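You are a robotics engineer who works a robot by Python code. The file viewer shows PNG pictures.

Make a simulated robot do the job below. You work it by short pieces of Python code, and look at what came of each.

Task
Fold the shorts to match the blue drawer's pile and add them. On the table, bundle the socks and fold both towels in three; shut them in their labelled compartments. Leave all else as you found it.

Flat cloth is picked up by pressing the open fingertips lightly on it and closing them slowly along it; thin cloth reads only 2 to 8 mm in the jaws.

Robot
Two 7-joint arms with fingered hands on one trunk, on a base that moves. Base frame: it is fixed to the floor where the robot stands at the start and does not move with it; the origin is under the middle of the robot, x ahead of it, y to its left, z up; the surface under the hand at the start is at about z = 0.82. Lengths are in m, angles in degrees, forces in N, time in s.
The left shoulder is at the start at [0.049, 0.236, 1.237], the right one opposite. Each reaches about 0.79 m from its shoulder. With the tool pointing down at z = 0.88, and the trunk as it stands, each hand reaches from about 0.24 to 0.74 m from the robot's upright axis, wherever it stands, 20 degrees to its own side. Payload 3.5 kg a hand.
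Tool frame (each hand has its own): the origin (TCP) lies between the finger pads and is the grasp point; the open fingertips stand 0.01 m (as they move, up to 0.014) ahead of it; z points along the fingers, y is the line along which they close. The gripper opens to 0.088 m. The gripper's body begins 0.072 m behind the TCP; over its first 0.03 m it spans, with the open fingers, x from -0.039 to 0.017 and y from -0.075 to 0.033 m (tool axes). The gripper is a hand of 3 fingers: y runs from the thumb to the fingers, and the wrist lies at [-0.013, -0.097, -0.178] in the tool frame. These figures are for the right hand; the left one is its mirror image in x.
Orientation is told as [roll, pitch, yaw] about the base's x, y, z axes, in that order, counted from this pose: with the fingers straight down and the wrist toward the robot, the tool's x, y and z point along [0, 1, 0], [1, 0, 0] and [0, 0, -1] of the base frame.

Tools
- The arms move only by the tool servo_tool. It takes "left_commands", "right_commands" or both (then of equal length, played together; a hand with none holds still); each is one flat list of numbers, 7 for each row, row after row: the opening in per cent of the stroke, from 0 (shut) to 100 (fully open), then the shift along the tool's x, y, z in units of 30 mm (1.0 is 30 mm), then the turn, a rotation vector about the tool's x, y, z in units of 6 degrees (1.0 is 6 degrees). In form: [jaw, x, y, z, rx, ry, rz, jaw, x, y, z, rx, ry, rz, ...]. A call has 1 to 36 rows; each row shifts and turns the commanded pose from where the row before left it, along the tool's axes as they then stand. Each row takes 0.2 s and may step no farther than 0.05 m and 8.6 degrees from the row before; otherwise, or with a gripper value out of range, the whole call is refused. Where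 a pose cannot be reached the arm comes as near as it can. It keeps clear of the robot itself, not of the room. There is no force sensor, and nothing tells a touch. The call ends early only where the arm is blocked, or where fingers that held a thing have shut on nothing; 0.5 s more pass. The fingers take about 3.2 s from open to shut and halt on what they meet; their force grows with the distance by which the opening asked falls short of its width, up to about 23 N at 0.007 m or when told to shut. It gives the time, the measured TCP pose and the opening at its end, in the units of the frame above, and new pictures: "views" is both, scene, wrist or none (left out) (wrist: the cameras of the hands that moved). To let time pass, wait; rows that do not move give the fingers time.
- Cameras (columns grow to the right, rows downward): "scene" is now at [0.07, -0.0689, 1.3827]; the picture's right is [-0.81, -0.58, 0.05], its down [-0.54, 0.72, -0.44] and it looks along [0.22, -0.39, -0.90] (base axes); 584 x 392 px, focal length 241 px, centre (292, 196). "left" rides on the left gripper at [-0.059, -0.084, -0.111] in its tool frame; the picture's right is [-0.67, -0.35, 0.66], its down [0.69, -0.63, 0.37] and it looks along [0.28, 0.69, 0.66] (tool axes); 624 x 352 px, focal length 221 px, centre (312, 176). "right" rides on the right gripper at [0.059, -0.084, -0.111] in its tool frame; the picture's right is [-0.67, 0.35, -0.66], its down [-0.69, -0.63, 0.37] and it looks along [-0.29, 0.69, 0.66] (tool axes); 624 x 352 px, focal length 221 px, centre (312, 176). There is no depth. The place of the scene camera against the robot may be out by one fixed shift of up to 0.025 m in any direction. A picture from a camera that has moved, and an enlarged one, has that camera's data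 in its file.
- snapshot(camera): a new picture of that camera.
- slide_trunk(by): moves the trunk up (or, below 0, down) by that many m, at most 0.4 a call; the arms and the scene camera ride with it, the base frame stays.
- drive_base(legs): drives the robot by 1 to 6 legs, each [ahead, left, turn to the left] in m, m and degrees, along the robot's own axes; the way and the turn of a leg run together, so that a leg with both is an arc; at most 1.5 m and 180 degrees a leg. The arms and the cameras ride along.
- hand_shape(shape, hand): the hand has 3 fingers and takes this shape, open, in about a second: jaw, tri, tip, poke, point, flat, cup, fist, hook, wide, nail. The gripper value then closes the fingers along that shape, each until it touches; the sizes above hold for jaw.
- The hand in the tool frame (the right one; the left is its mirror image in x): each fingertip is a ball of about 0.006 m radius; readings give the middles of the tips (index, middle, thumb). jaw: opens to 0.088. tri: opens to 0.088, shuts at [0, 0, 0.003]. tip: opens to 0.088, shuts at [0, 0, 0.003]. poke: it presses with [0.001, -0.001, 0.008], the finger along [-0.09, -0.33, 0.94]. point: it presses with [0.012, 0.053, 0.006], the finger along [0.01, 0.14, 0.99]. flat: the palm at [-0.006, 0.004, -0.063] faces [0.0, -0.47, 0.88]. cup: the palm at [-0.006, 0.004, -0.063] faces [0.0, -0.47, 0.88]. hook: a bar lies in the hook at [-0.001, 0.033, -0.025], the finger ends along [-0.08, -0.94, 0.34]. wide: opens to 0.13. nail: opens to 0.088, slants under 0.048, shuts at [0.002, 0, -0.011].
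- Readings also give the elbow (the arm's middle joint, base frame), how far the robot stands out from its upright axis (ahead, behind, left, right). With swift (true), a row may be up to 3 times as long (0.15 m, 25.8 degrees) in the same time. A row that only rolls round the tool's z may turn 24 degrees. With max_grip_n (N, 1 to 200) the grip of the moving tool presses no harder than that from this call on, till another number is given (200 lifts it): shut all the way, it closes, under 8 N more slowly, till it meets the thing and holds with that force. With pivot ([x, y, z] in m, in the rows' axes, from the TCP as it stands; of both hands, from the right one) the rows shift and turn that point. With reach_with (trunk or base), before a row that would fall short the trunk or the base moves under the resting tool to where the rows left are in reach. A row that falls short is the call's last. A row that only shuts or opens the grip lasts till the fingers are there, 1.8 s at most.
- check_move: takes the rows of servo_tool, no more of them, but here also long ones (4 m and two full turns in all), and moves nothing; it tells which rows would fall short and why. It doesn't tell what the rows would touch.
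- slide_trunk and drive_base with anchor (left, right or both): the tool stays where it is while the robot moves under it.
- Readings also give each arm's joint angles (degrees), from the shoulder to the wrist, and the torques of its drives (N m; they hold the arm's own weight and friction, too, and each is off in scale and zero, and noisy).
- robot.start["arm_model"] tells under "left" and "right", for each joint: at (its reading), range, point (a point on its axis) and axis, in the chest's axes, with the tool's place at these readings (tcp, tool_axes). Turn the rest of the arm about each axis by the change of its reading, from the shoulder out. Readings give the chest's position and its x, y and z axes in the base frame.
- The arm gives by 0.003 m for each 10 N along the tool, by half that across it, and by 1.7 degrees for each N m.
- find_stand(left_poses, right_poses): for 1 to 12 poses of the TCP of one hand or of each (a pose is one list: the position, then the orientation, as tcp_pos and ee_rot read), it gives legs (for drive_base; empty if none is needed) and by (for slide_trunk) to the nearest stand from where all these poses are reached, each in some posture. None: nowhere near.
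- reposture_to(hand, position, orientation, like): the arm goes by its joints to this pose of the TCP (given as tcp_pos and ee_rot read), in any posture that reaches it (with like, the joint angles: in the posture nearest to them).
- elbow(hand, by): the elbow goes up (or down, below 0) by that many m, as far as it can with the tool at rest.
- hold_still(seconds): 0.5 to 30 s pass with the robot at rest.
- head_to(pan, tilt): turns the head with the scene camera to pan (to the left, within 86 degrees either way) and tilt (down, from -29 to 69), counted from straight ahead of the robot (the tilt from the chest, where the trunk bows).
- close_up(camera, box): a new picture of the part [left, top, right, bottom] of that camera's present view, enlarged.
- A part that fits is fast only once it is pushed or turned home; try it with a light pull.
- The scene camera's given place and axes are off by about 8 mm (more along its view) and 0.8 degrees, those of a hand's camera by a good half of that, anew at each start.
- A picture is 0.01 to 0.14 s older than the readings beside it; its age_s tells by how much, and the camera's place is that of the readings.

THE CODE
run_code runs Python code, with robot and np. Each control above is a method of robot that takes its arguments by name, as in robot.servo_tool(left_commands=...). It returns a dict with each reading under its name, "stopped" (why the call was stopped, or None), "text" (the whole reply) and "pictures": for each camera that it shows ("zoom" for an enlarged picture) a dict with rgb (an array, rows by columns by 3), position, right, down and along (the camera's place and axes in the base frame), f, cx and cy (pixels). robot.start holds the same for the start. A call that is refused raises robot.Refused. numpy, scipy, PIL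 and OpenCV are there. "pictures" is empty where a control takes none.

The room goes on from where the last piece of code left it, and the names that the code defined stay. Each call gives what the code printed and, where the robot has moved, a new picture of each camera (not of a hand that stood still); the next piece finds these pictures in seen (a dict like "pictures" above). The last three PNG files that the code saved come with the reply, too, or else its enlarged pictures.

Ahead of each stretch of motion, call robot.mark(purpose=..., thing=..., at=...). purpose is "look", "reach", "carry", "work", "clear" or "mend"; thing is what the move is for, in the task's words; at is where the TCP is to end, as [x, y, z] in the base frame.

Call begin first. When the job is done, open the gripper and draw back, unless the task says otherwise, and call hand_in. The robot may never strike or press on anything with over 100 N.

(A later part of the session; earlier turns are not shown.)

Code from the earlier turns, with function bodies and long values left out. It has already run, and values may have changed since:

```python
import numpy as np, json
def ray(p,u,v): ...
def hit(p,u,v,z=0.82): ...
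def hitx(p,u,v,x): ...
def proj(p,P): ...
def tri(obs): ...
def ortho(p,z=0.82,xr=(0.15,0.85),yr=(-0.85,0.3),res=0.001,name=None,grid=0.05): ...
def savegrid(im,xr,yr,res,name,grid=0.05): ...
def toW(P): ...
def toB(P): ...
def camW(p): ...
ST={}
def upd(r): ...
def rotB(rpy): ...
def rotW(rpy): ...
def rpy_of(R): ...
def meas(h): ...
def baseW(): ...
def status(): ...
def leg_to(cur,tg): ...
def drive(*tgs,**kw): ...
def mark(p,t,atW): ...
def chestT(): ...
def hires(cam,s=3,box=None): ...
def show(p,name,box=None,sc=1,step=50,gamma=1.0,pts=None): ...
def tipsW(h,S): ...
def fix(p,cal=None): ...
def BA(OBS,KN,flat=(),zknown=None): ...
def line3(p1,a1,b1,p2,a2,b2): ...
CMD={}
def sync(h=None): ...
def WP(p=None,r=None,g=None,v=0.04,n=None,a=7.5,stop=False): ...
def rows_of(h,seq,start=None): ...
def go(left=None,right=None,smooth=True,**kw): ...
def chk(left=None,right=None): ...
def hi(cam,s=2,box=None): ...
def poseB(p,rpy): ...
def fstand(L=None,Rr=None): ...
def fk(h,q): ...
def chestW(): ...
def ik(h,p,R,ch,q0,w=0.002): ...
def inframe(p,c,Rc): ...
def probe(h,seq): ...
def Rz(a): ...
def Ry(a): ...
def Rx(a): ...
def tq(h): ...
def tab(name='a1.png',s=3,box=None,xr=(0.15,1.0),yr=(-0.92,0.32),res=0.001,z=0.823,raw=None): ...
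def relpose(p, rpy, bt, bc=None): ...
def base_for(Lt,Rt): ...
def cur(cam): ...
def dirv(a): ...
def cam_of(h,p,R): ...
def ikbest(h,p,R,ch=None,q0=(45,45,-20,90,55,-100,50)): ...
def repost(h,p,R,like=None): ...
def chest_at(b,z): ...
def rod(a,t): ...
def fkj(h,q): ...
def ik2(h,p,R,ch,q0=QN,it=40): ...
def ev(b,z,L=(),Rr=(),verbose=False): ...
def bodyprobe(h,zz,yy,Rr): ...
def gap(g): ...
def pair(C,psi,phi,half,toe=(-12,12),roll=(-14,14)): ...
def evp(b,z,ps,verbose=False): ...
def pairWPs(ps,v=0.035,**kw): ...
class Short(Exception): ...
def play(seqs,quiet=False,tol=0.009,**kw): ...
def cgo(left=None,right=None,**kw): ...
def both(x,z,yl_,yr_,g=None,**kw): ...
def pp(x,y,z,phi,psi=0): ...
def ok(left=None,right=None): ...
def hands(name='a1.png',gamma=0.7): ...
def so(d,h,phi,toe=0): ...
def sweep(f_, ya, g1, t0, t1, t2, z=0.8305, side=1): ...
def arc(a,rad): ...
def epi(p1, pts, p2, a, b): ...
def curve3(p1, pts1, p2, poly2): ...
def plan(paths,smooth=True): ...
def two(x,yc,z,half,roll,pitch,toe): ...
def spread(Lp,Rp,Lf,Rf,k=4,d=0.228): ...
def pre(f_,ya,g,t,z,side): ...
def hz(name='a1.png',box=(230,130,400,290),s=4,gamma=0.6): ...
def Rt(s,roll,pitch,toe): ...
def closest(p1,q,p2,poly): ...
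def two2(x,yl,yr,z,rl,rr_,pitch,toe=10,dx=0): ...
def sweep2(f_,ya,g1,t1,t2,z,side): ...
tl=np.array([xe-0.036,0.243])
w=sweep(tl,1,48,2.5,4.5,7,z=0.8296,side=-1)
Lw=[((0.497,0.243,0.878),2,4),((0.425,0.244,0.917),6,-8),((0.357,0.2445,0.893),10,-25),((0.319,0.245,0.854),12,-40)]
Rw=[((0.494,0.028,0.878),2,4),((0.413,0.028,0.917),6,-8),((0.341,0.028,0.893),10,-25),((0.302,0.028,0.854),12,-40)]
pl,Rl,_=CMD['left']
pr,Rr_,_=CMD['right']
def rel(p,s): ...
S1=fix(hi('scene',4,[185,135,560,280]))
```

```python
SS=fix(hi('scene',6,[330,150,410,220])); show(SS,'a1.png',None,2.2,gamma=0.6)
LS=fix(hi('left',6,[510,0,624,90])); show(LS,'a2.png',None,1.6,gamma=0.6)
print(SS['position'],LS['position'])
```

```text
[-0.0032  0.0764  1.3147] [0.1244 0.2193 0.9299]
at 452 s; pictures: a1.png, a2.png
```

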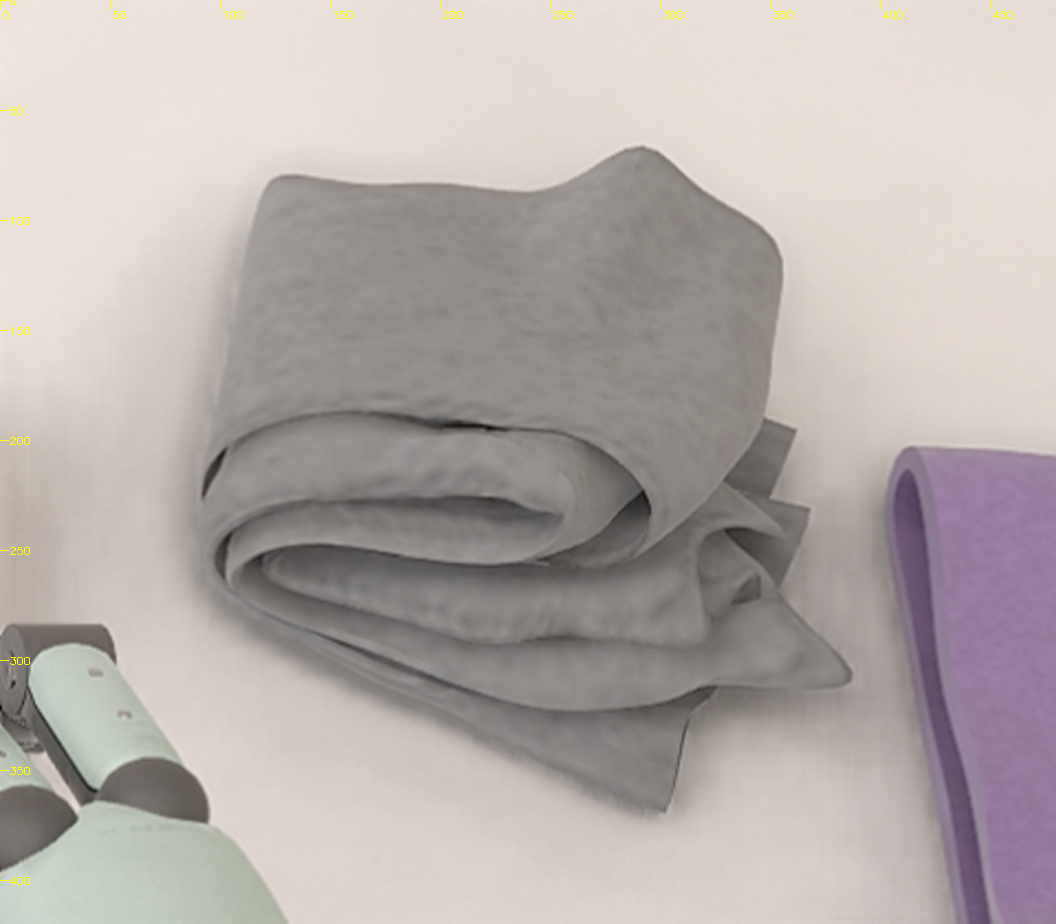

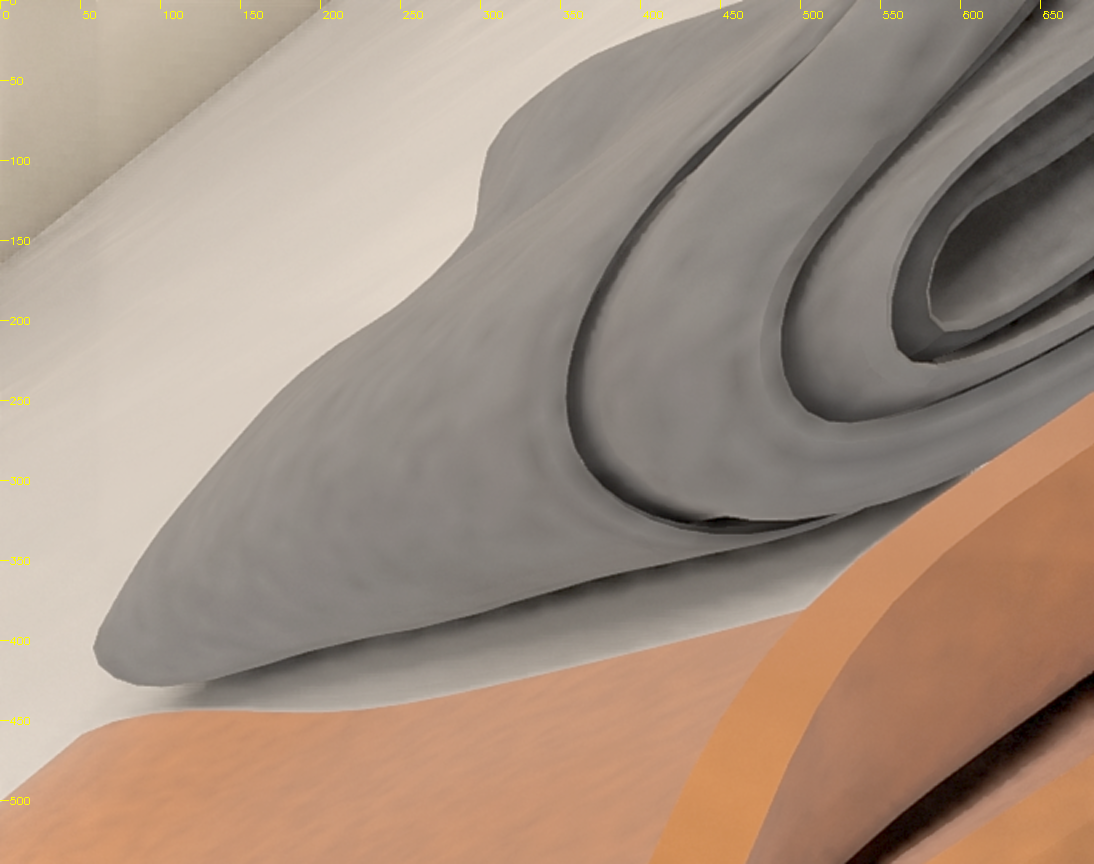

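```python
bt=np.array([-0.22,-0.23,0.0]); Gs=np.array([0.39,-0.096,0.833])
print(ev(bt,1.141,[(Gs,(0,0,-12)),(Gs+[0,0,0.1],(0,0,-12))],[(np.array([0.33,-0.46,0.96]),(0,-46,0))],True))
pl_,Rl2=relpose(Gs+[0,0,0.095],(0,0,-12),bt); pr_,Rr2=relpose((0.33,-0.46,0.96),(0,-46,0),bt)
mark('reach','socks',Gs)
cgo(left=[WP((0.30,0.24,0.935),(-7,-28,-5),60),WP(pl_,Rl2,90)],right=[WP((0.27,-0.01,0.94),(7,-42,2),38),WP(pr_,Rr2,36)])
upd(robot.hand_shape(shape='wide',hand='left'))
r=drive(bt); sync(); status(); print(np.round(tipsW('left',ST),3),CMD['left'][2])
L1=fix(hi('left',2)); show(L1,'a2.png',None,1,gamma=0.7)
```

```text
left [ 49.  27. -28.  85.  52. -88.  52.] 49.5 elbow [0.0676 0.0961 0.947 ]
left [  58.   30.  -25.   91.   66. -105.   61.] 52.7 elbow [0.0969 0.1011 0.988 ]
right [ 19.  35. -15. 126.   5. -62.  62.] 27.9 elbow [-0.0751 -0.6279  0.8939]
27.916222880070194
left n 7 at [0.4298 0.2093 0.9275] [  0.2   0.1 -11.7] err [ 0.1 -1.1 -0.5] grip 0.0792 elbow [0.126  0.3764 0.963 ] q [53.9, 22.6, -16.4, 91.9, 60.6, -110.3, 56.5]
right n 7 at [ 0.3688 -0.1547  0.9599] [ -0.1 -46.1   0.2] err [-2.2 -0.8 -0.1] grip 0.0313 elbow [-0.0216 -0.3599  0.923 ] q [21.2, 43.9, -21.4, 127.6, 3.3, -66.5, 75.4]
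t 458.4 stopped None baseW [-0.2204 -0.2336 -0.1   ] chestW [-0.2014 -0.2353  1.1412] trunk [-0.218, 0.236] out [0.69, 0.25, 0.37, 0.51]
left [ 0.3907 -0.1012  0.9278] [  0.3   0.1 -12. ] grip 0.13 elbow [0.0878 0.069  0.964 ] q [54.0, 22.6, -16.4, 91.8, 60.6, -110.1, 56.4]
right [ 0.3269 -0.4649  0.9595] [  0.  -46.1  -0.3] grip 0.0313 elbow [-0.0652 -0.6667  0.923 ] q [21.2, 43.9, -21.4, 127.6, 3.3, -66.4, 75.4]
[[ 0.459 -0.121  0.94 ]
 [ 0.462 -0.108  0.938]
 [ 0.321 -0.087  0.941]] 90.0
at 458 s; pictures: scene, right, left, a2.png
```

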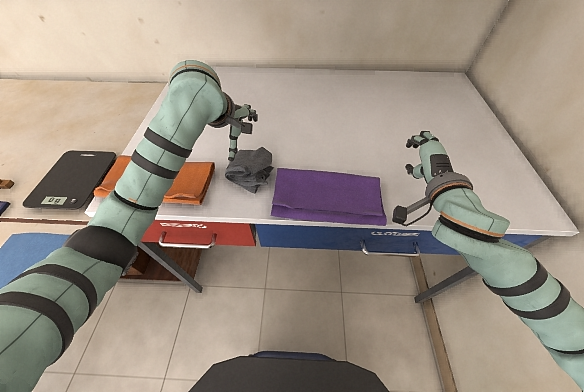

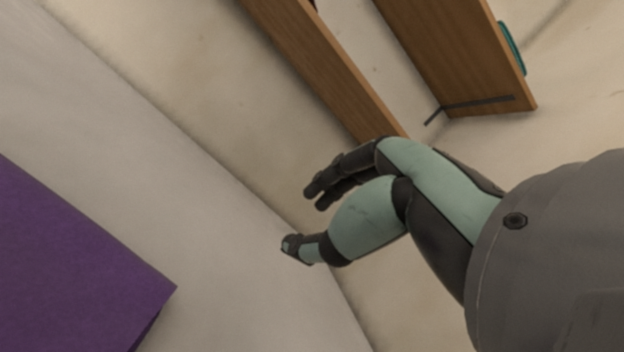

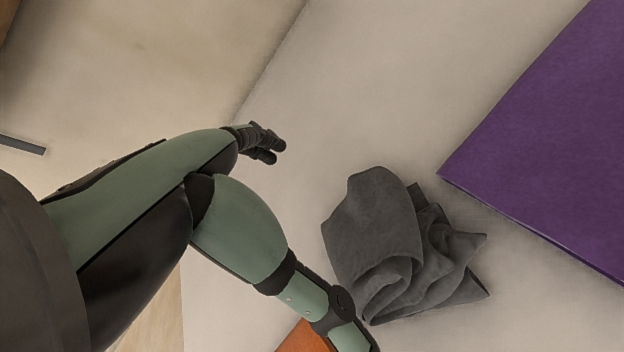

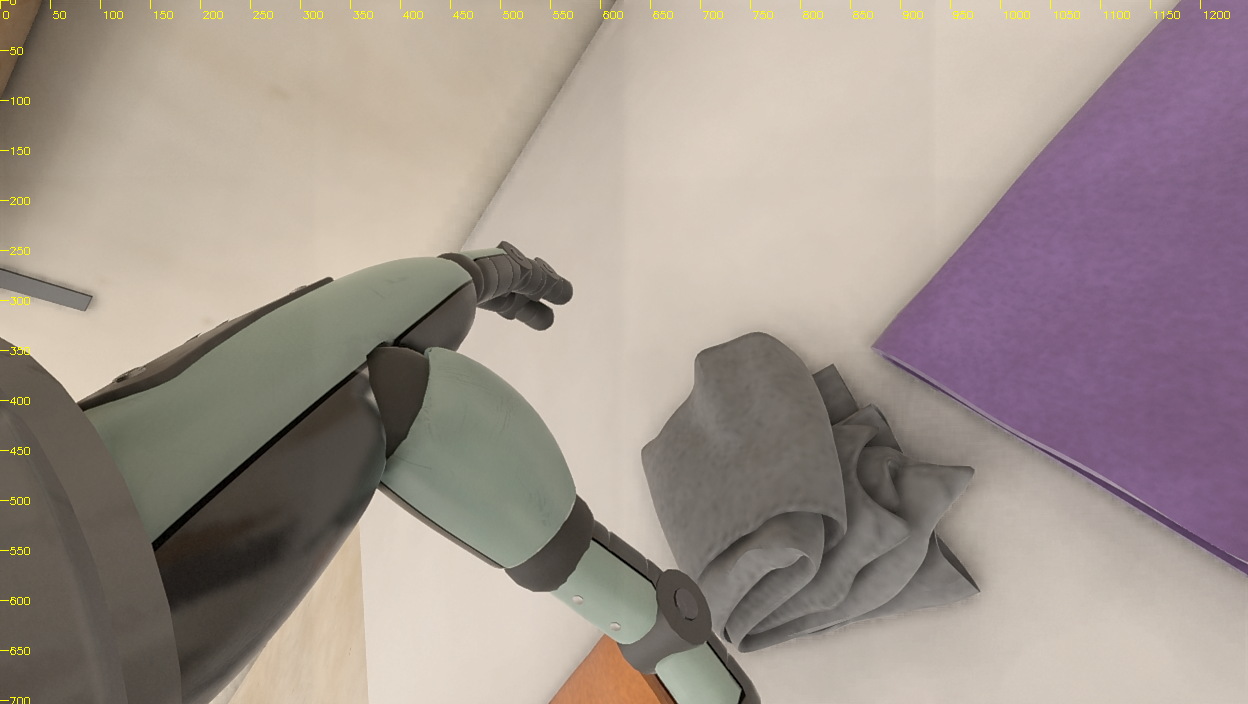

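```python
print(tri([(SS,125,82),(L1,642,455)]),tri([(SS,291,68),(L1,697,352)]),tri([(SS,303,368),(L1,979,591)]),tri([(SS,386,308),(L1,973,469)]))
print([np.round(hit(L1,*q,0.824),3) for q in [(745,651),(820,630),(900,610)]])
print([np.round(hit(SS,*q,0.824),3) for q in [(130,285),(200,318),(250,345)]])
```

```text
(array([ 0.4562, -0.0633,  0.8359]), [array([-0. , -0.3]), array([0.3, 0.1])]) (array([ 0.4513, -0.1312,  0.855 ]), [array([-0.3, -2.3]), array([1.8, 0.8])]) (array([ 0.3144, -0.1232,  0.8239]), [array([-0.1, -0. ]), array([0.2, 0.1])]) (array([ 0.3355, -0.1559,  0.8376]), [array([0.6, 0.4]), array([-0.9,  0.2])])
[array([ 0.356, -0.038,  0.824]), array([ 0.341, -0.071,  0.824]), array([ 0.326, -0.099,  0.824])]
[array([ 0.352, -0.058,  0.824]), array([ 0.337, -0.085,  0.824]), array([ 0.324, -0.104,  0.824])]
at 458 s; pictures: none, as the robot has not moved
```

```python
CMD['left']=(CMD['left'][0],CMD['left'][1],100); gx,gy=0.394,-0.094; rs=(0,0,-12)
mark('reach','socks',(gx,gy,0.832))
cgo(left=[WP((gx,gy,0.87),rs,100,v=0.03),WP((gx,gy,0.826),rs,100,v=0.015,stop=True)])
print(np.round(tipsW('left',ST),4))
go(left=[WP((gx,gy,0.8285),rs,84,n=3),WP((gx,gy,0.8315),rs,66,n=4),WP((gx,gy,0.833),rs,32,n=7),WP(n=2)],smooth=False)
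print(np.round(tipsW('left',ST),4))
S1=fix(hi('scene',6,[205,115,302,205])); show(S1,'a1.png',None,1.6,gamma=0.6)
L1=fix(hi('left',3,[200,80,480,352])); show(L1,'a2.png',None,1,gamma=0.6)
```

```text
left n 5 at [ 0.3933 -0.0932  0.8266] [ -0.2   0.  -12. ] err [-0.7  0.8  0.6] grip 0.13 elbow [0.0568 0.0759 0.931 ] q [46.0, 22.2, -21.1, 85.0, 49.0, -89.5, 46.6]
[[ 0.4616 -0.1125  0.8392]
 [ 0.4649 -0.0996  0.837 ]
 [ 0.3241 -0.0789  0.8392]]
left n 16 at [ 0.3938 -0.0935  0.8336] [ -0.2   0.  -12. ] err [-0.2  0.5  0.6] grip 0.0221 elbow [0.059  0.0755 0.933 ] q [46.5, 22.3, -20.7, 85.5, 49.7, -90.8, 47.1]
[[ 0.4076 -0.1017  0.8298]
 [ 0.4112 -0.0882  0.8307]
 [ 0.3781 -0.09    0.8317]]
at 468 s; pictures: scene, left, a1.png, a2.png
```

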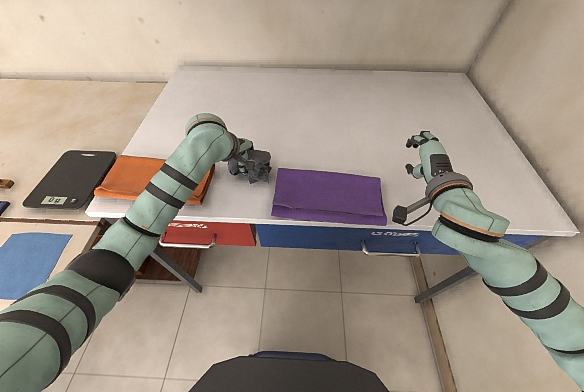

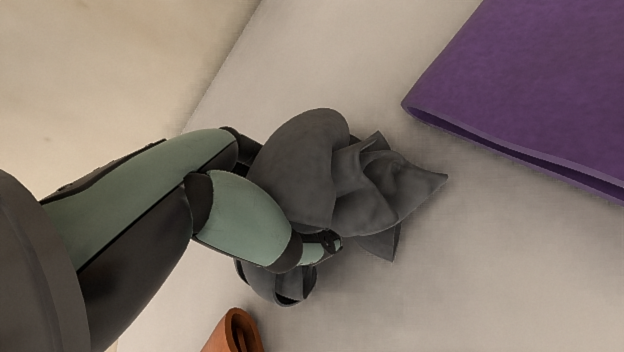

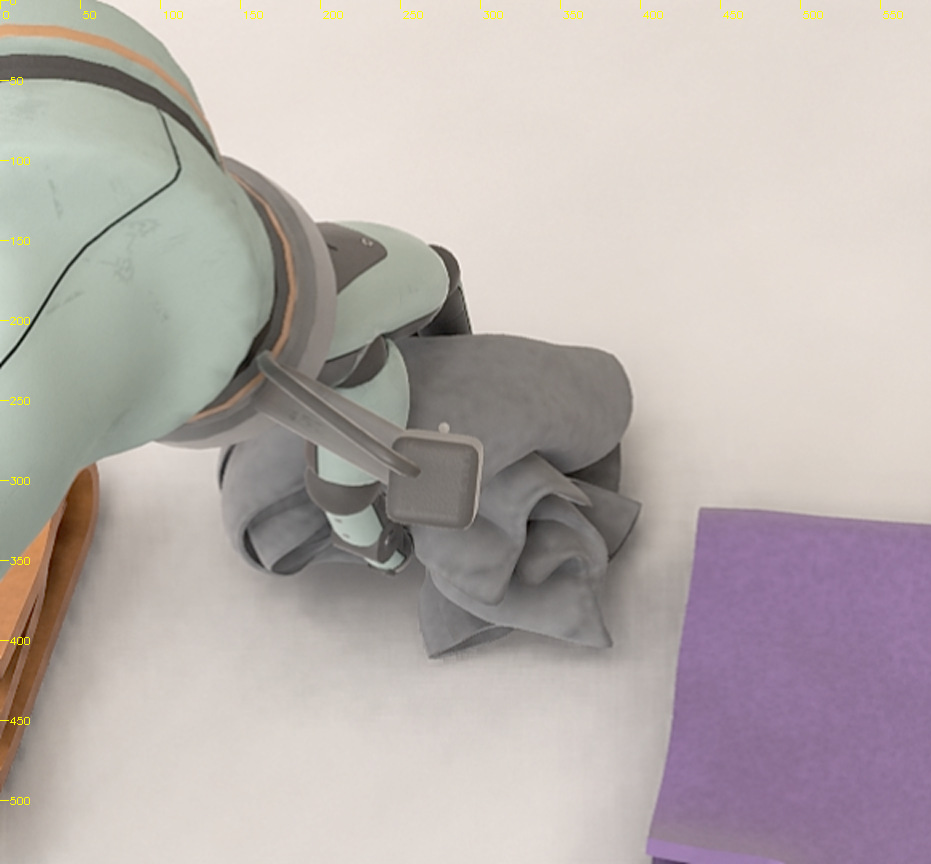

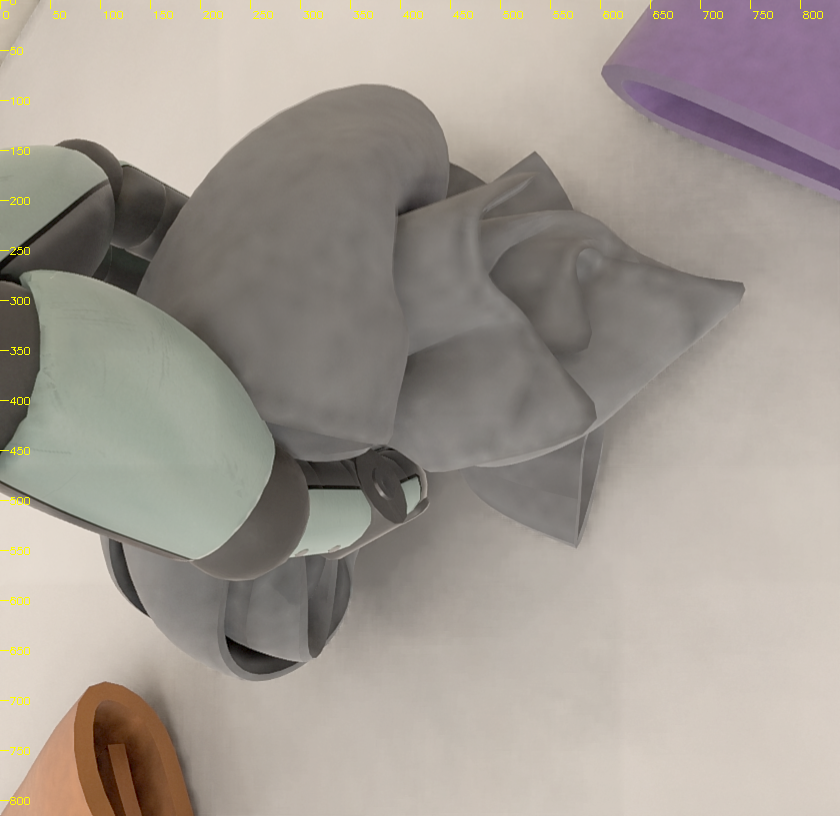

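```python
mark('carry','socks',(gx,gy,0.96))
cgo(left=[WP((gx,gy,0.87),rs,v=0.02),WP((gx-0.03,gy-0.03,0.96),rs,v=0.03)])
L1=fix(hi('left',3,[200,80,480,352])); show(L1,'a2.png',None,1,gamma=0.6)
A=np.array
for bx in (-0.42,-0.44,-0.46):
  for cz in (1.141,1.11,1.08):
    bb=A([bx,-0.29,0])
    print(bx,cz,'handle',[round(ev(bb,cz,(),[(A([x,-0.495,0.7145]),(0,-46,0))])) for x in (0.215,-0.166,-0.19)],
      'socks',[round(ev(bb,cz,[(A([-0.035,-0.28,z]),(0,0,-12))],())) for z in (0.9,0.675)],
      'pick',[round(ev(bb,cz,[(A([x,-0.21,0.83]),Rt(1,5,-42,8))],[(A([x,-0.40,0.83]),Rt(-1,5,-42,8))])) for x in (0.29,0.22)],
      'lay',[round(ev(bb,cz,[(A([x,-0.21,z]),Rt(1,5,t,8))],[(A([x,-0.39,z]),Rt(-1,5,t,8))])) for x,z,t in ((0.17,0.79,-40),(0.115,0.685,-18))])
```

```text
left n 6 at [ 0.3631 -0.1235  0.9611] [ -0.2   0.  -12. ] err [-0.9  0.5  1.1] grip 0.0181 elbow [0.0927 0.0548 0.965 ] q [55.3, 20.0, -15.6, 99.0, 66.0, -122.9, 66.3]
-0.42 1.141 handle [21, 26, 25] socks [16, 37] pick [37, 42] lay [44, 42]
-0.42 1.11 handle [23, 30, 28] socks [21, 37] pick [41, 45] lay [46, 44]
-0.42 1.08 handle [41, 25, 26] socks [18, 37] pick [44, 47] lay [46, 46]
-0.44 1.141 handle [22, 28, 26] socks [18, 37] pick [35, 41] lay [43, 41]
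-0.44 1.11 handle [22, 32, 30] socks [24, 37] pick [39, 44] lay [45, 43]
-0.44 1.08 handle [37, 25, 25] socks [21, 37] pick [43, 46] lay [47, 45]
-0.46 1.141 handle [24, 29, 27] socks [21, 36] pick [25, 40] lay [41, 39]
-0.46 1.11 handle [22, 33, 32] socks [28, 37] pick [37, 43] lay [44, 42]
-0.46 1.08 handle [32, 25, 25] socks [25, 37] pick [41, 45] lay [46, 44]
at 470 s; pictures: scene, left, a2.png
```

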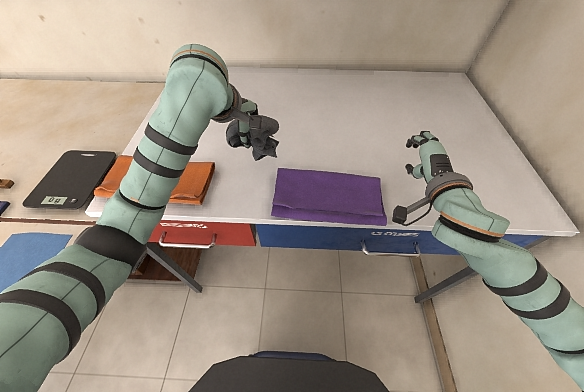

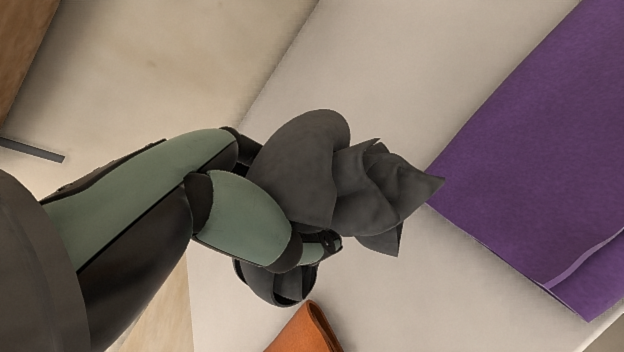

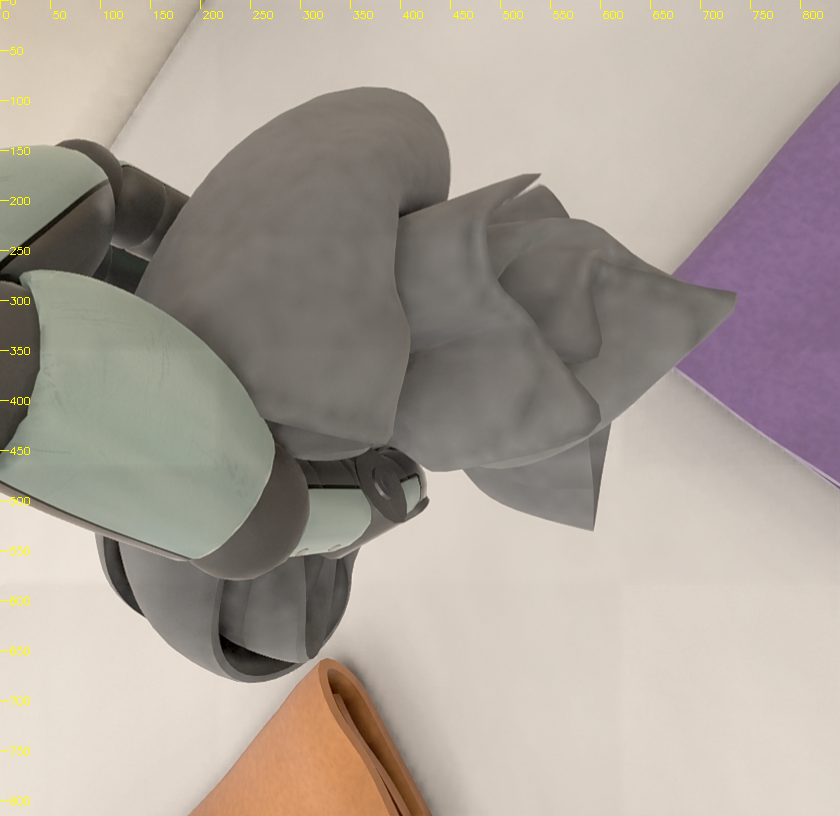

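```python
mark('reach','blue drawer',(0.215,-0.495,0.7145))
r=drive(A([-0.44,-0.28,0.0])); sync(); CMD['left']=(CMD['left'][0],CMD['left'][1],32); CMD['right']=(CMD['right'][0],CMD['right'][1],36); status()
cgo(right=[WP((0.125,-0.497,0.83),(0,-46,0),36),WP((0.1785,-0.495,0.752),(0,-46,0),36,v=0.03)])
R1=fix(hi('right',2)); show(R1,'a2.png',None,1,gamma=0.7,pts=[proj(R1,[0.2125,y,0.717]) for y in (-0.435,-0.495,-0.53)])
```

```text
t 478.5 stopped None baseW [-0.4406 -0.278   0.1   ] chestW [-0.4251 -0.2795  1.1411] trunk [-0.218, 0.236] out [0.63, 0.26, 0.36, 0.51]
left [ 0.1396 -0.1686  0.9604] [ -0.2   0.  -12. ] grip 0.0181 elbow [-0.1312  0.0093  0.965 ] q [55.3, 20.0, -15.6, 98.8, 65.9, -122.8, 66.2]
right [ 0.1035 -0.5093  0.9595] [ -0.1 -46.1  -0.2] grip 0.0311 elbow [-0.2892 -0.7122  0.923 ] q [21.3, 43.8, -21.4, 127.5, 3.3, -66.4, 75.4]
right n 8 at [ 0.179  -0.4951  0.7524] [  0.  -46.1  -0.2] err [ 0.5 -0.1  0.4] grip 0.0311 elbow [-0.2771 -0.6175  0.871 ] q [23.4, 23.6, -26.5, 79.1, -54.8, -30.1, 100.9]
at 480 s; pictures: scene, right, left, a2.png
```

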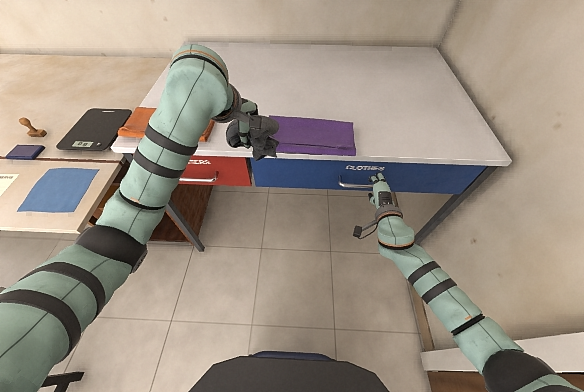

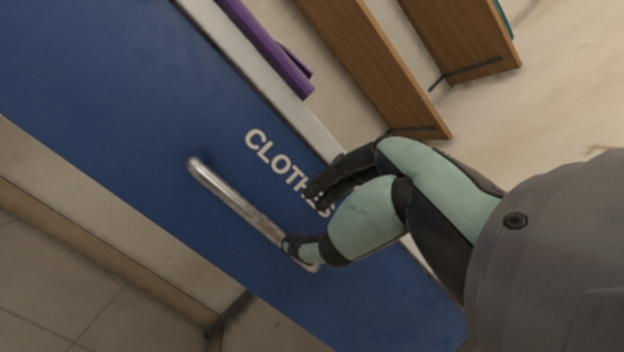

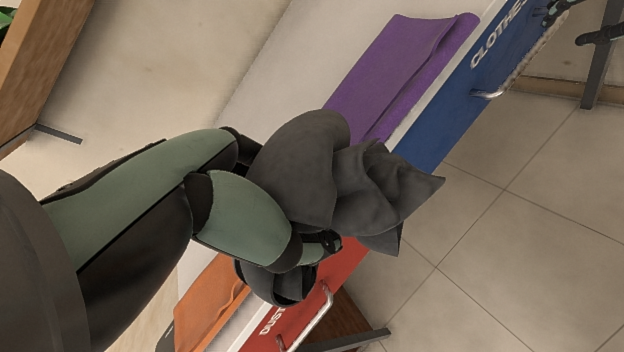

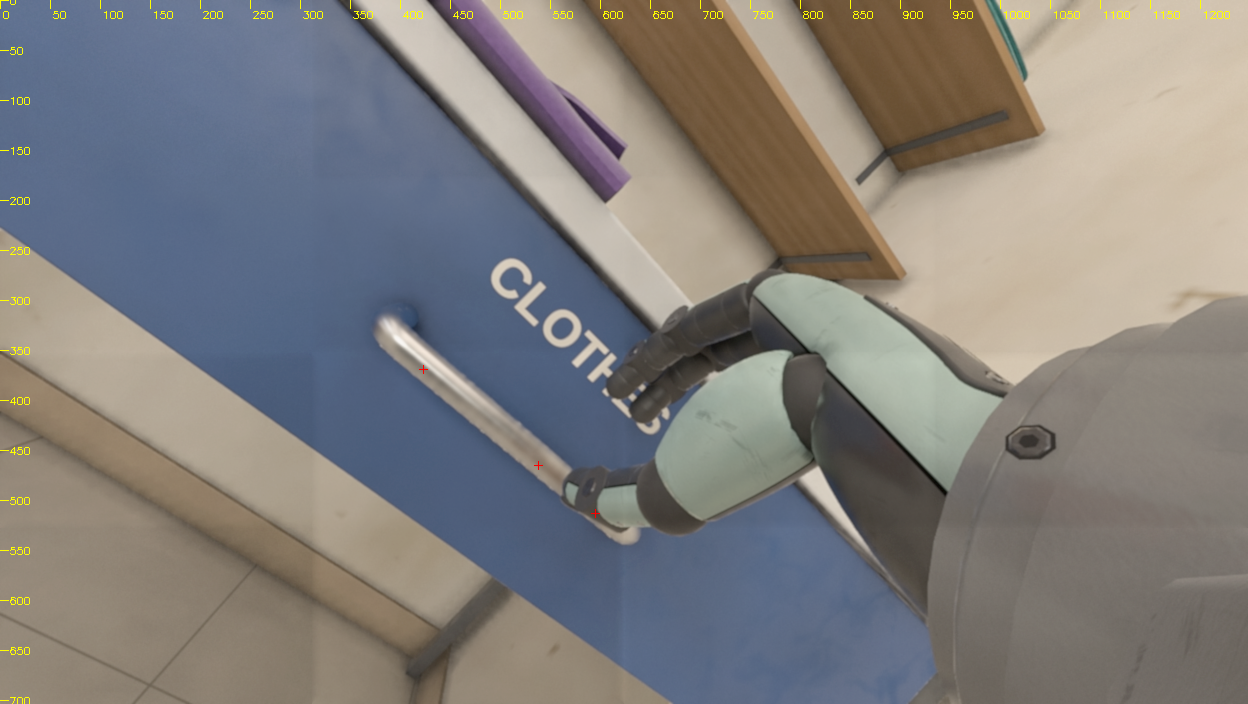

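```python
go(right=[WP((0.215,-0.495,0.7145),(0,-46,0),36,v=0.015,stop=True),WP(g=0,n=6),WP(n=2)])
mark('work','blue drawer',(-0.176,-0.495,0.7145))
cgo(right=[WP((0.19,-0.495,0.7145),v=0.012),WP((-0.14,-0.495,0.7145),v=0.028),WP((-0.176,-0.495,0.7145),v=0.009)],
    left=[None,WP((0.03,-0.19,0.95),(0,0,-12)),None],tol=0.02)
print(tq('right'))
S1=fix(hi('scene',2)); show(S1,'a1.png',None,1,gamma=0.8)
```

```text
right n 12 at [ 0.2169 -0.4944  0.7114] [  0.1 -45.8   0.1] err [ 1.9  0.6 -3.1] grip 0.0059 elbow [-0.2341 -0.589   0.882 ] q [31.9, 19.6, -28.3, 58.2, -79.8, -26.9, 127.5]
left n 19 at [ 0.0295 -0.1897  0.95  ] [ -0.2   0.1 -12. ] err [-0.5  0.3  0. ] grip 0.0181 elbow [-0.1713  0.0116  0.922 ] q [45.1, 18.2, -21.2, 123.7, 78.7, -147.0, 92.6]
right n 19 at [-0.1705 -0.4948  0.7108] [  0.1 -45.9   0. ] err [ 5.5  0.2 -3.7] grip 0.0019 elbow [-0.555  -0.6593  0.923 ] q [-28.9, 32.9, -37.5, 112.3, -96.5, -49.4, 136.5]
right tips [[0.0058, 0.0066, 0.003], [-0.0103, 0.0053, 0.0018], [0.0013, -0.0019, 0.0014]] tq [-4.73, 2.63, -0.13, 8.38, -1.28, -1.64, 0.09] tipsW z [np.float64(0.7135), np.float64(0.7133), np.float64(0.7085)]
None
at 490 s; pictures: scene, right, left, a1.png
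```

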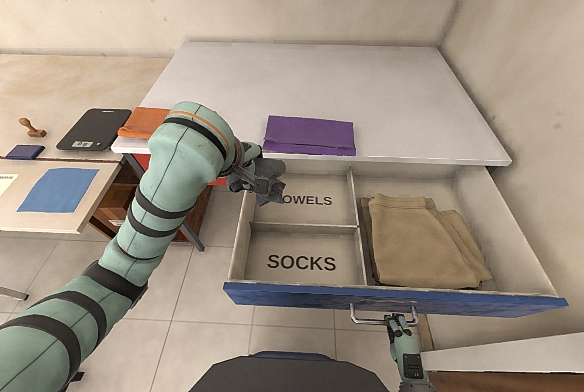

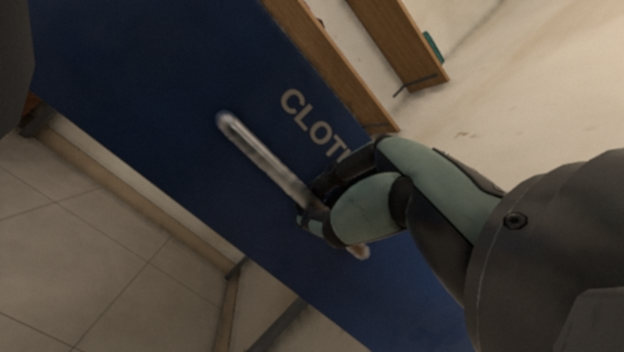

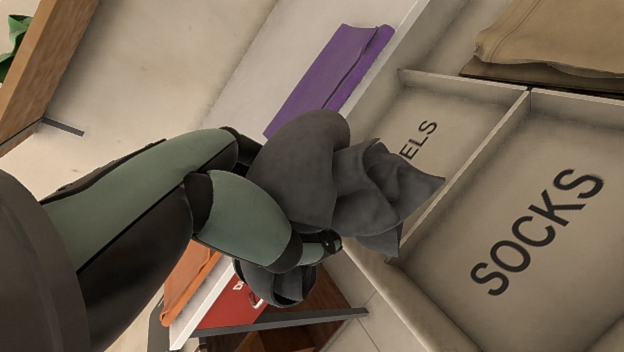

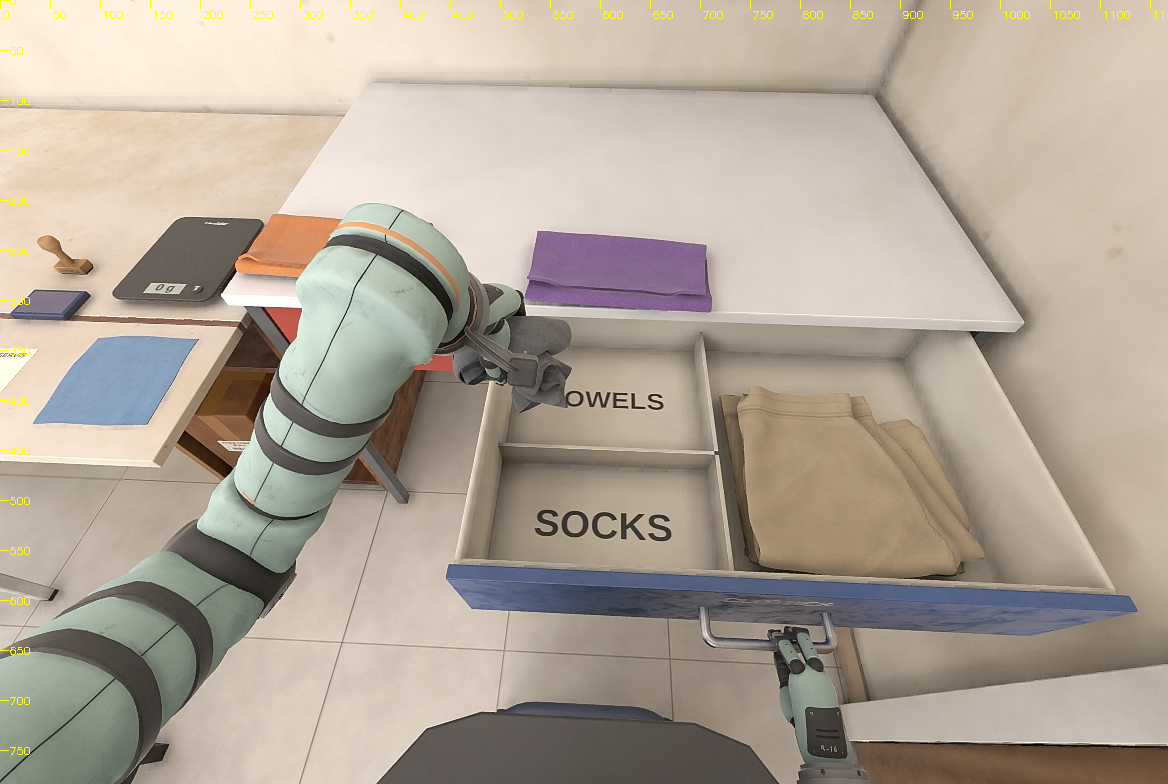

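```python
S1=fix(hi('scene',4,[210,140,400,310])); show(S1,'a1.png',None,1.3,gamma=0.9)
L1=fix(hi('left',3,[340,50,624,352])); show(L1,'a2.png',None,1,gamma=0.8)
```

```text
at 490 s; pictures: a1.png, a2.png
```

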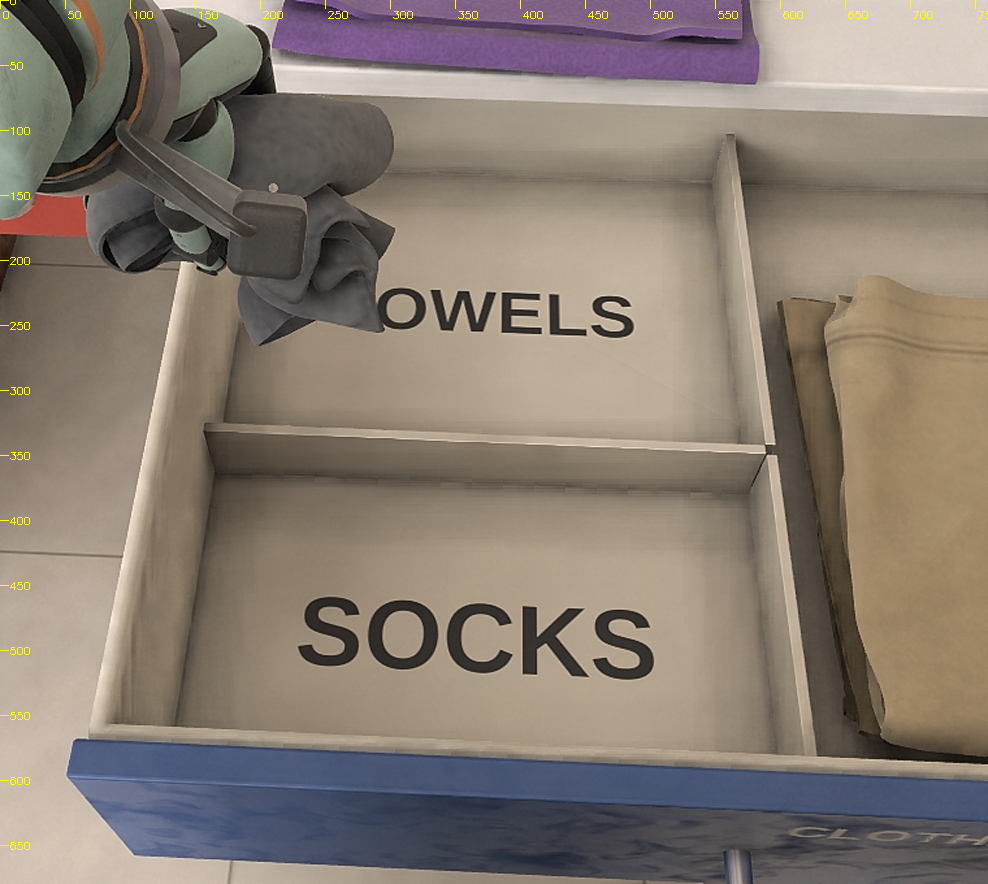

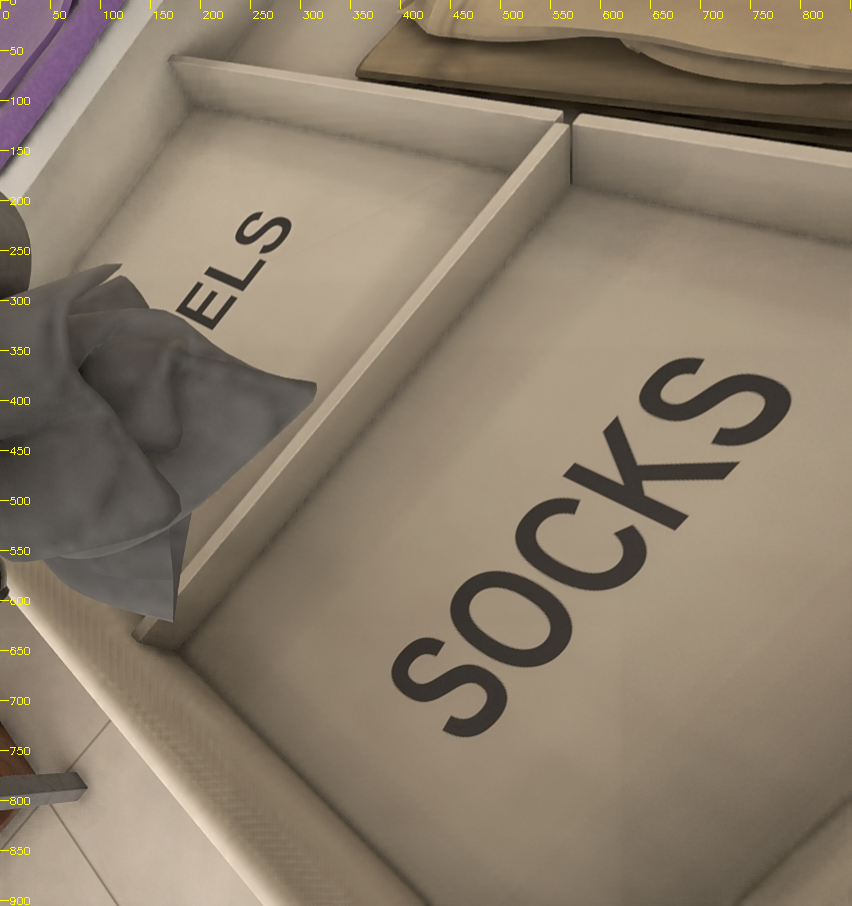

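```python
print('cross',tri([(S1,592,346),(L1,570,120)]))
print('div left',tri([(S1,157,328),(L1,137,638)]))
print('div back',tri([(S1,561,104),(L1,170,59)]))
print('floor',tri([(S1,547,140),(L1,190,107)]),tri([(S1,166,366),(L1,183,650)]))
print('front top',hit(S1,400,578,0.793),hit(S1,400,592,0.793),hit(S1,400,568,0.785))
```

```text
cross (array([ 0.0705, -0.4526,  0.7081]), [array([-0.7,  1.5]), array([-1.5, -2. ])])
div left (array([ 0.0699, -0.143 ,  0.7133]), [array([-0.5, -0.1]), array([ 0.6, -0.4])])
div back (array([ 0.3073, -0.4551,  0.7046]), [array([-0. ,  0.2]), array([-0.2, -0.1])])
floor (array([ 0.3146, -0.4541,  0.6494]), [array([-0.1, -0.2]), array([0.2, 0.1])]) (array([ 0.0683, -0.1427,  0.6576]), [array([0.2, 0.1]), array([-0.3,  0.2])])
front top [-0.1188 -0.3111  0.793 ] [-0.1259 -0.3111  0.793 ] [-0.1113 -0.3116  0.785 ]
at 490 s; pictures: none, as the robot has not moved
```

```python
pr=meas('right')[0]; sx,sy=-0.016,-0.275; rs=(0,8,0)
print(ev(baseW(),1.141,[(A([sx,sy,0.675]),rs),(A([sx,sy,0.86]),rs)],[(A([-0.205,-0.495,0.75]),(0,-46,0)),(A([-0.17,-0.52,0.86]),(0,-42,0))],True))
mark('carry','socks',(sx,sy,0.676))
cgo(left=[WP((sx+0.015,sy+0.03,0.89),(0,4,-5),v=0.03),WP((sx+0.003,sy,0.80),rs,v=0.03),WP((sx,sy,0.72),rs,v=0.025),WP((sx,sy,0.676),rs,v=0.012)],
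    right=[WP(pr+[0,0,0.002],None,38,n=7,stop=True),WP((-0.20,-0.495,0.748),None,38,v=0.02),WP((-0.195,-0.51,0.82),(0,-42,0),45),WP((-0.11,-0.53,0.88),(0,-40,0),60)],tol=0.012)
L1=fix(hi('left',3,[200,80,480,352])); show(L1,'a2.png',None,1,gamma=0.6)
```

```text
left [ 28.   7. -46.  90.  23. -96.  84.] 29.7 elbow [-0.2624 -0.0347  0.8564]
left [  34.   -5.  -31.  112.   47. -146.   94.] 17.6 elbow [-0.2419 -0.0972  0.8724]
right [ -5.  56. -77. 122. -60. -96. 144.] 28.2 elbow [-0.4311 -0.7516  0.9525]
right [-28.  63. -42. 143. -55. -70. 117.] -49.6 elbow [-0.4993 -0.7704  1.0165]
-49.59040943588965
19 rows: right hand would fall short: row 17, 18, 19 (row 17: joint 4 at its end (1 is at the shoulder); short by 0.015 m and 0.0 degrees; the last pose is in reach with the trunk moved by 0.05 m; with reach_with the robot looks for a place from which the rows are in reach)
left fingertips at the last pose, as now bent (base frame): [[-0.077, -0.268, 0.671], [-0.073, -0.255, 0.671], [-0.106, -0.255, 0.675]]
right fingertips at the last pose, as now bent (base frame): [[-0.24, -0.478, 0.883], [-0.246, -0.492, 0.883], [-0.249, -0.48, 0.879]]
Traceback (most recent call last):
  File "code165", line 4, in <module>
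    cgo(left=[WP((sx+0.015,sy+0.03,0.89),(0,4,-5),v=0.03),WP((sx+0.003,sy,0.80),rs,v=0.03),WP((sx,sy,0.72),rs,v=0.025),WP((sx,sy,0.676),rs,v=0.012)],
    ~~~^^^^^^^^^^^^^^^^^^^^^^^^^^^^^^^^^^^^^^^^^^^^^^^^^^^^^^^^^^^^^^^^^^^^^^^^^^^^^^^^^^^^^^^^^^^^^^^^^^^^^^^^^^^^^^^^^^^^^^^^^^^^^^^^^^^^^^^^^^^^^^
  File "code57", line 24, in cgo
    print(N,'rows:',r['text'][:700]); raise Short()
                                      ^^^^^^^^^^^^^
Short
at 490 s; pictures: scene
```

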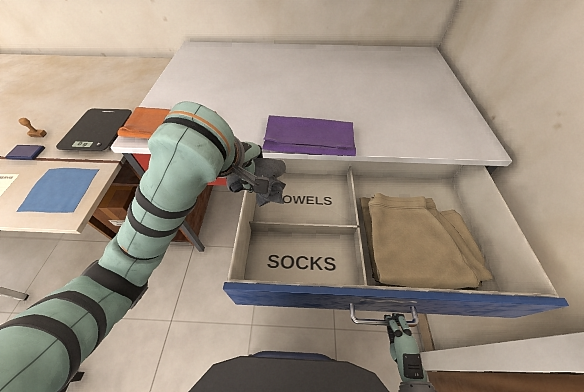

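```python
Rw=[((-0.20,-0.495,0.748),-48),((-0.18,-0.49,0.825),-64),((-0.07,-0.485,0.872),-62)]
print([round(ev(baseW(),1.141,(),[(A(p),(0,t,0))],True)) for p,t in Rw])
cgo(left=[WP((sx+0.015,sy+0.03,0.89),(0,4,-5),v=0.03),WP((sx+0.003,sy,0.80),rs,v=0.03),WP((sx,sy,0.72),rs,v=0.025),WP((sx,sy,0.676),rs,v=0.012)],
    right=[WP(pr+[0,0,0.002],None,38,n=7,stop=True)]+[WP(p,(0,t,0),g,v=v) for (p,t),g,v in zip(Rw,(38,40,50),(0.02,0.03,0.035))],tol=0.012)
L1=fix(hi('left',3,[200,80,480,352])); show(L1,'a2.png',None,1,gamma=0.6)
```

```text
right [ -4.  56. -77. 120. -62. -97. 146.] 26.4 elbow [-0.4284 -0.7487  0.9482]
right [  -1.   57.  -78.  125.  -69. -107.  147.] 24.8 elbow [-0.4131 -0.7539  0.9519]
right [  4.  56. -59. 133. -57. -86. 129.] 21.4 elbow [-0.3778 -0.7531  0.9487]
[26, 25, 21]
left n 19 at [-0.0159 -0.2741  0.6759] [-0.1  8.   0.1] err [ 0.1  0.9 -0.1] grip 0.0181 elbow [-0.2149 -0.0035  0.886 ] q [37.9, 15.8, -58.8, 90.9, 34.6, -95.9, 98.2]
right n 19 at [-0.0705 -0.4853  0.8722] [ -0.1 -62.2   0.2] err [-0.5 -0.3  0.2] grip 0.043 elbow [-0.5154 -0.6525  0.895 ] q [-20.7, 29.6, -28.5, 131.2, -84.3, -40.2, 112.4]
at 495 s; pictures: scene, right, left, a2.png
```

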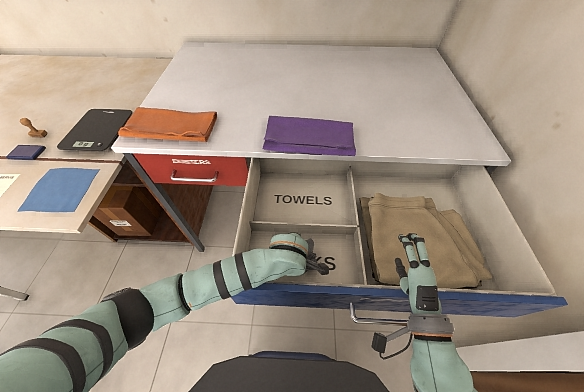

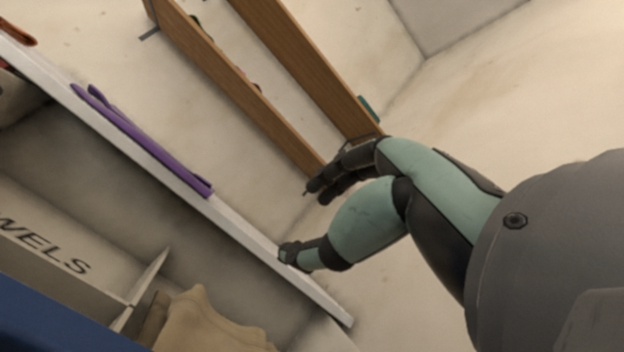

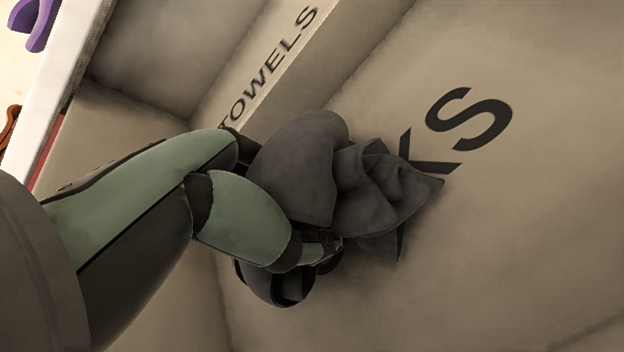

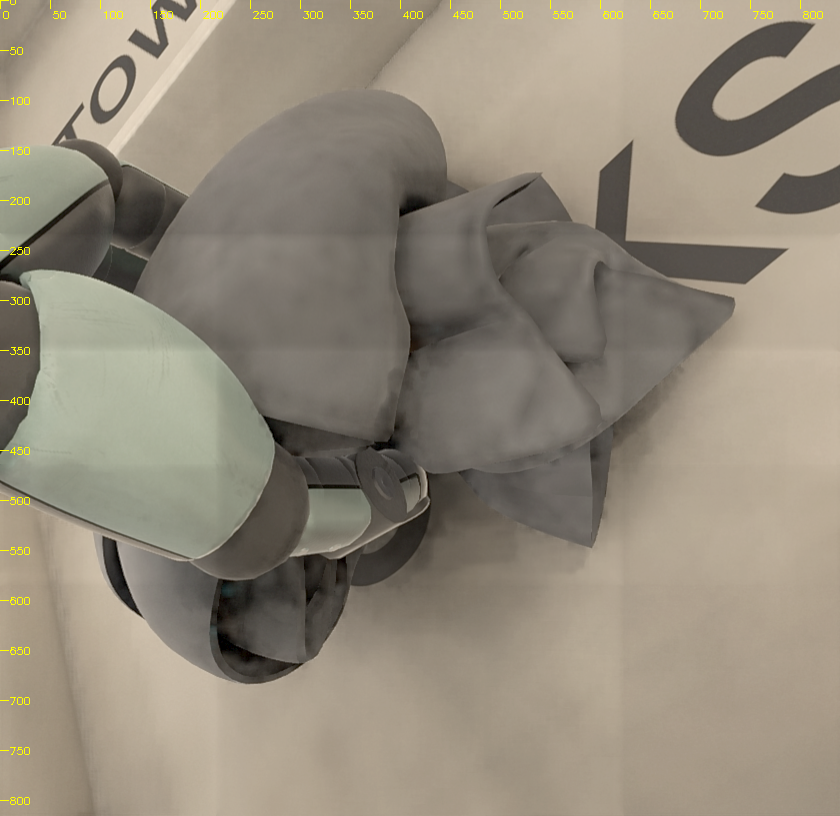

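```python
mark('clear','socks',(sx,sy,0.82))
go(left=[WP((sx,sy,0.679),(0,6,0),60,n=6),WP((sx,sy,0.681),(0,5,0),88,n=6,stop=True),WP((sx+0.002,sy,0.72),(0,6,0),92,v=0.015),WP((sx+0.02,sy+0.01,0.80),(0,0,0),90,v=0.03),WP((0.06,-0.235,0.87),(-2,-25,0),80,v=0.035)])
upd(robot.hand_shape(shape='jaw',hand='left')); CMD['left']=(CMD['left'][0],CMD['left'][1],100)
def fing(F,s,roll,tilt,g,**kw):
    R=Rt(s,roll,tilt,0); return WP(A(F)-gap(g)*R[:,1]-0.002*R[:,2],R,g,**kw)
mark('reach','purple towel',(0.25,-0.39,0.805))
cgo(left=[fing((0.235,-0.222,0.89),1,4,-48,82)],right=[fing((0.225,-0.39,0.89),-1,16,-48,82)])
S1=fix(hi('scene',4,[210,100,400,310])); show(S1,'a1.png',None,1.2,gamma=0.8)
hands('a3.png',0.7)
```

```text
left n 22 at [ 0.0595 -0.234   0.8703] [ -2.1 -25.2  -0. ] err [-0.5  1.   0.3] grip 0.1046 elbow [-0.185   0.0535  0.923 ] q [43.6, 28.2, -54.0, 117.7, 20.4, -104.3, 102.6]
left n 8 at [ 0.204  -0.2209  0.8595] [ -3.7 -47.9  -0.6] err [-1.1  0.9 -0.2] grip 0.0737 elbow [-0.1443  0.0451  0.961 ] q [54.6, 29.7, -63.9, 86.0, -15.6, -69.3, 117.1]
right n 8 at [ 0.1941 -0.3902  0.8615] [ 15.7 -48.2   0.3] err [-0.9  0.3  1.9] grip 0.0725 elbow [-0.235  -0.6121  0.888 ] q [31.7, 24.3, -30.0, 91.3, -25.2, -31.4, 83.0]
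at 502 s; pictures: scene, right, left, a1.png, a3.png
```

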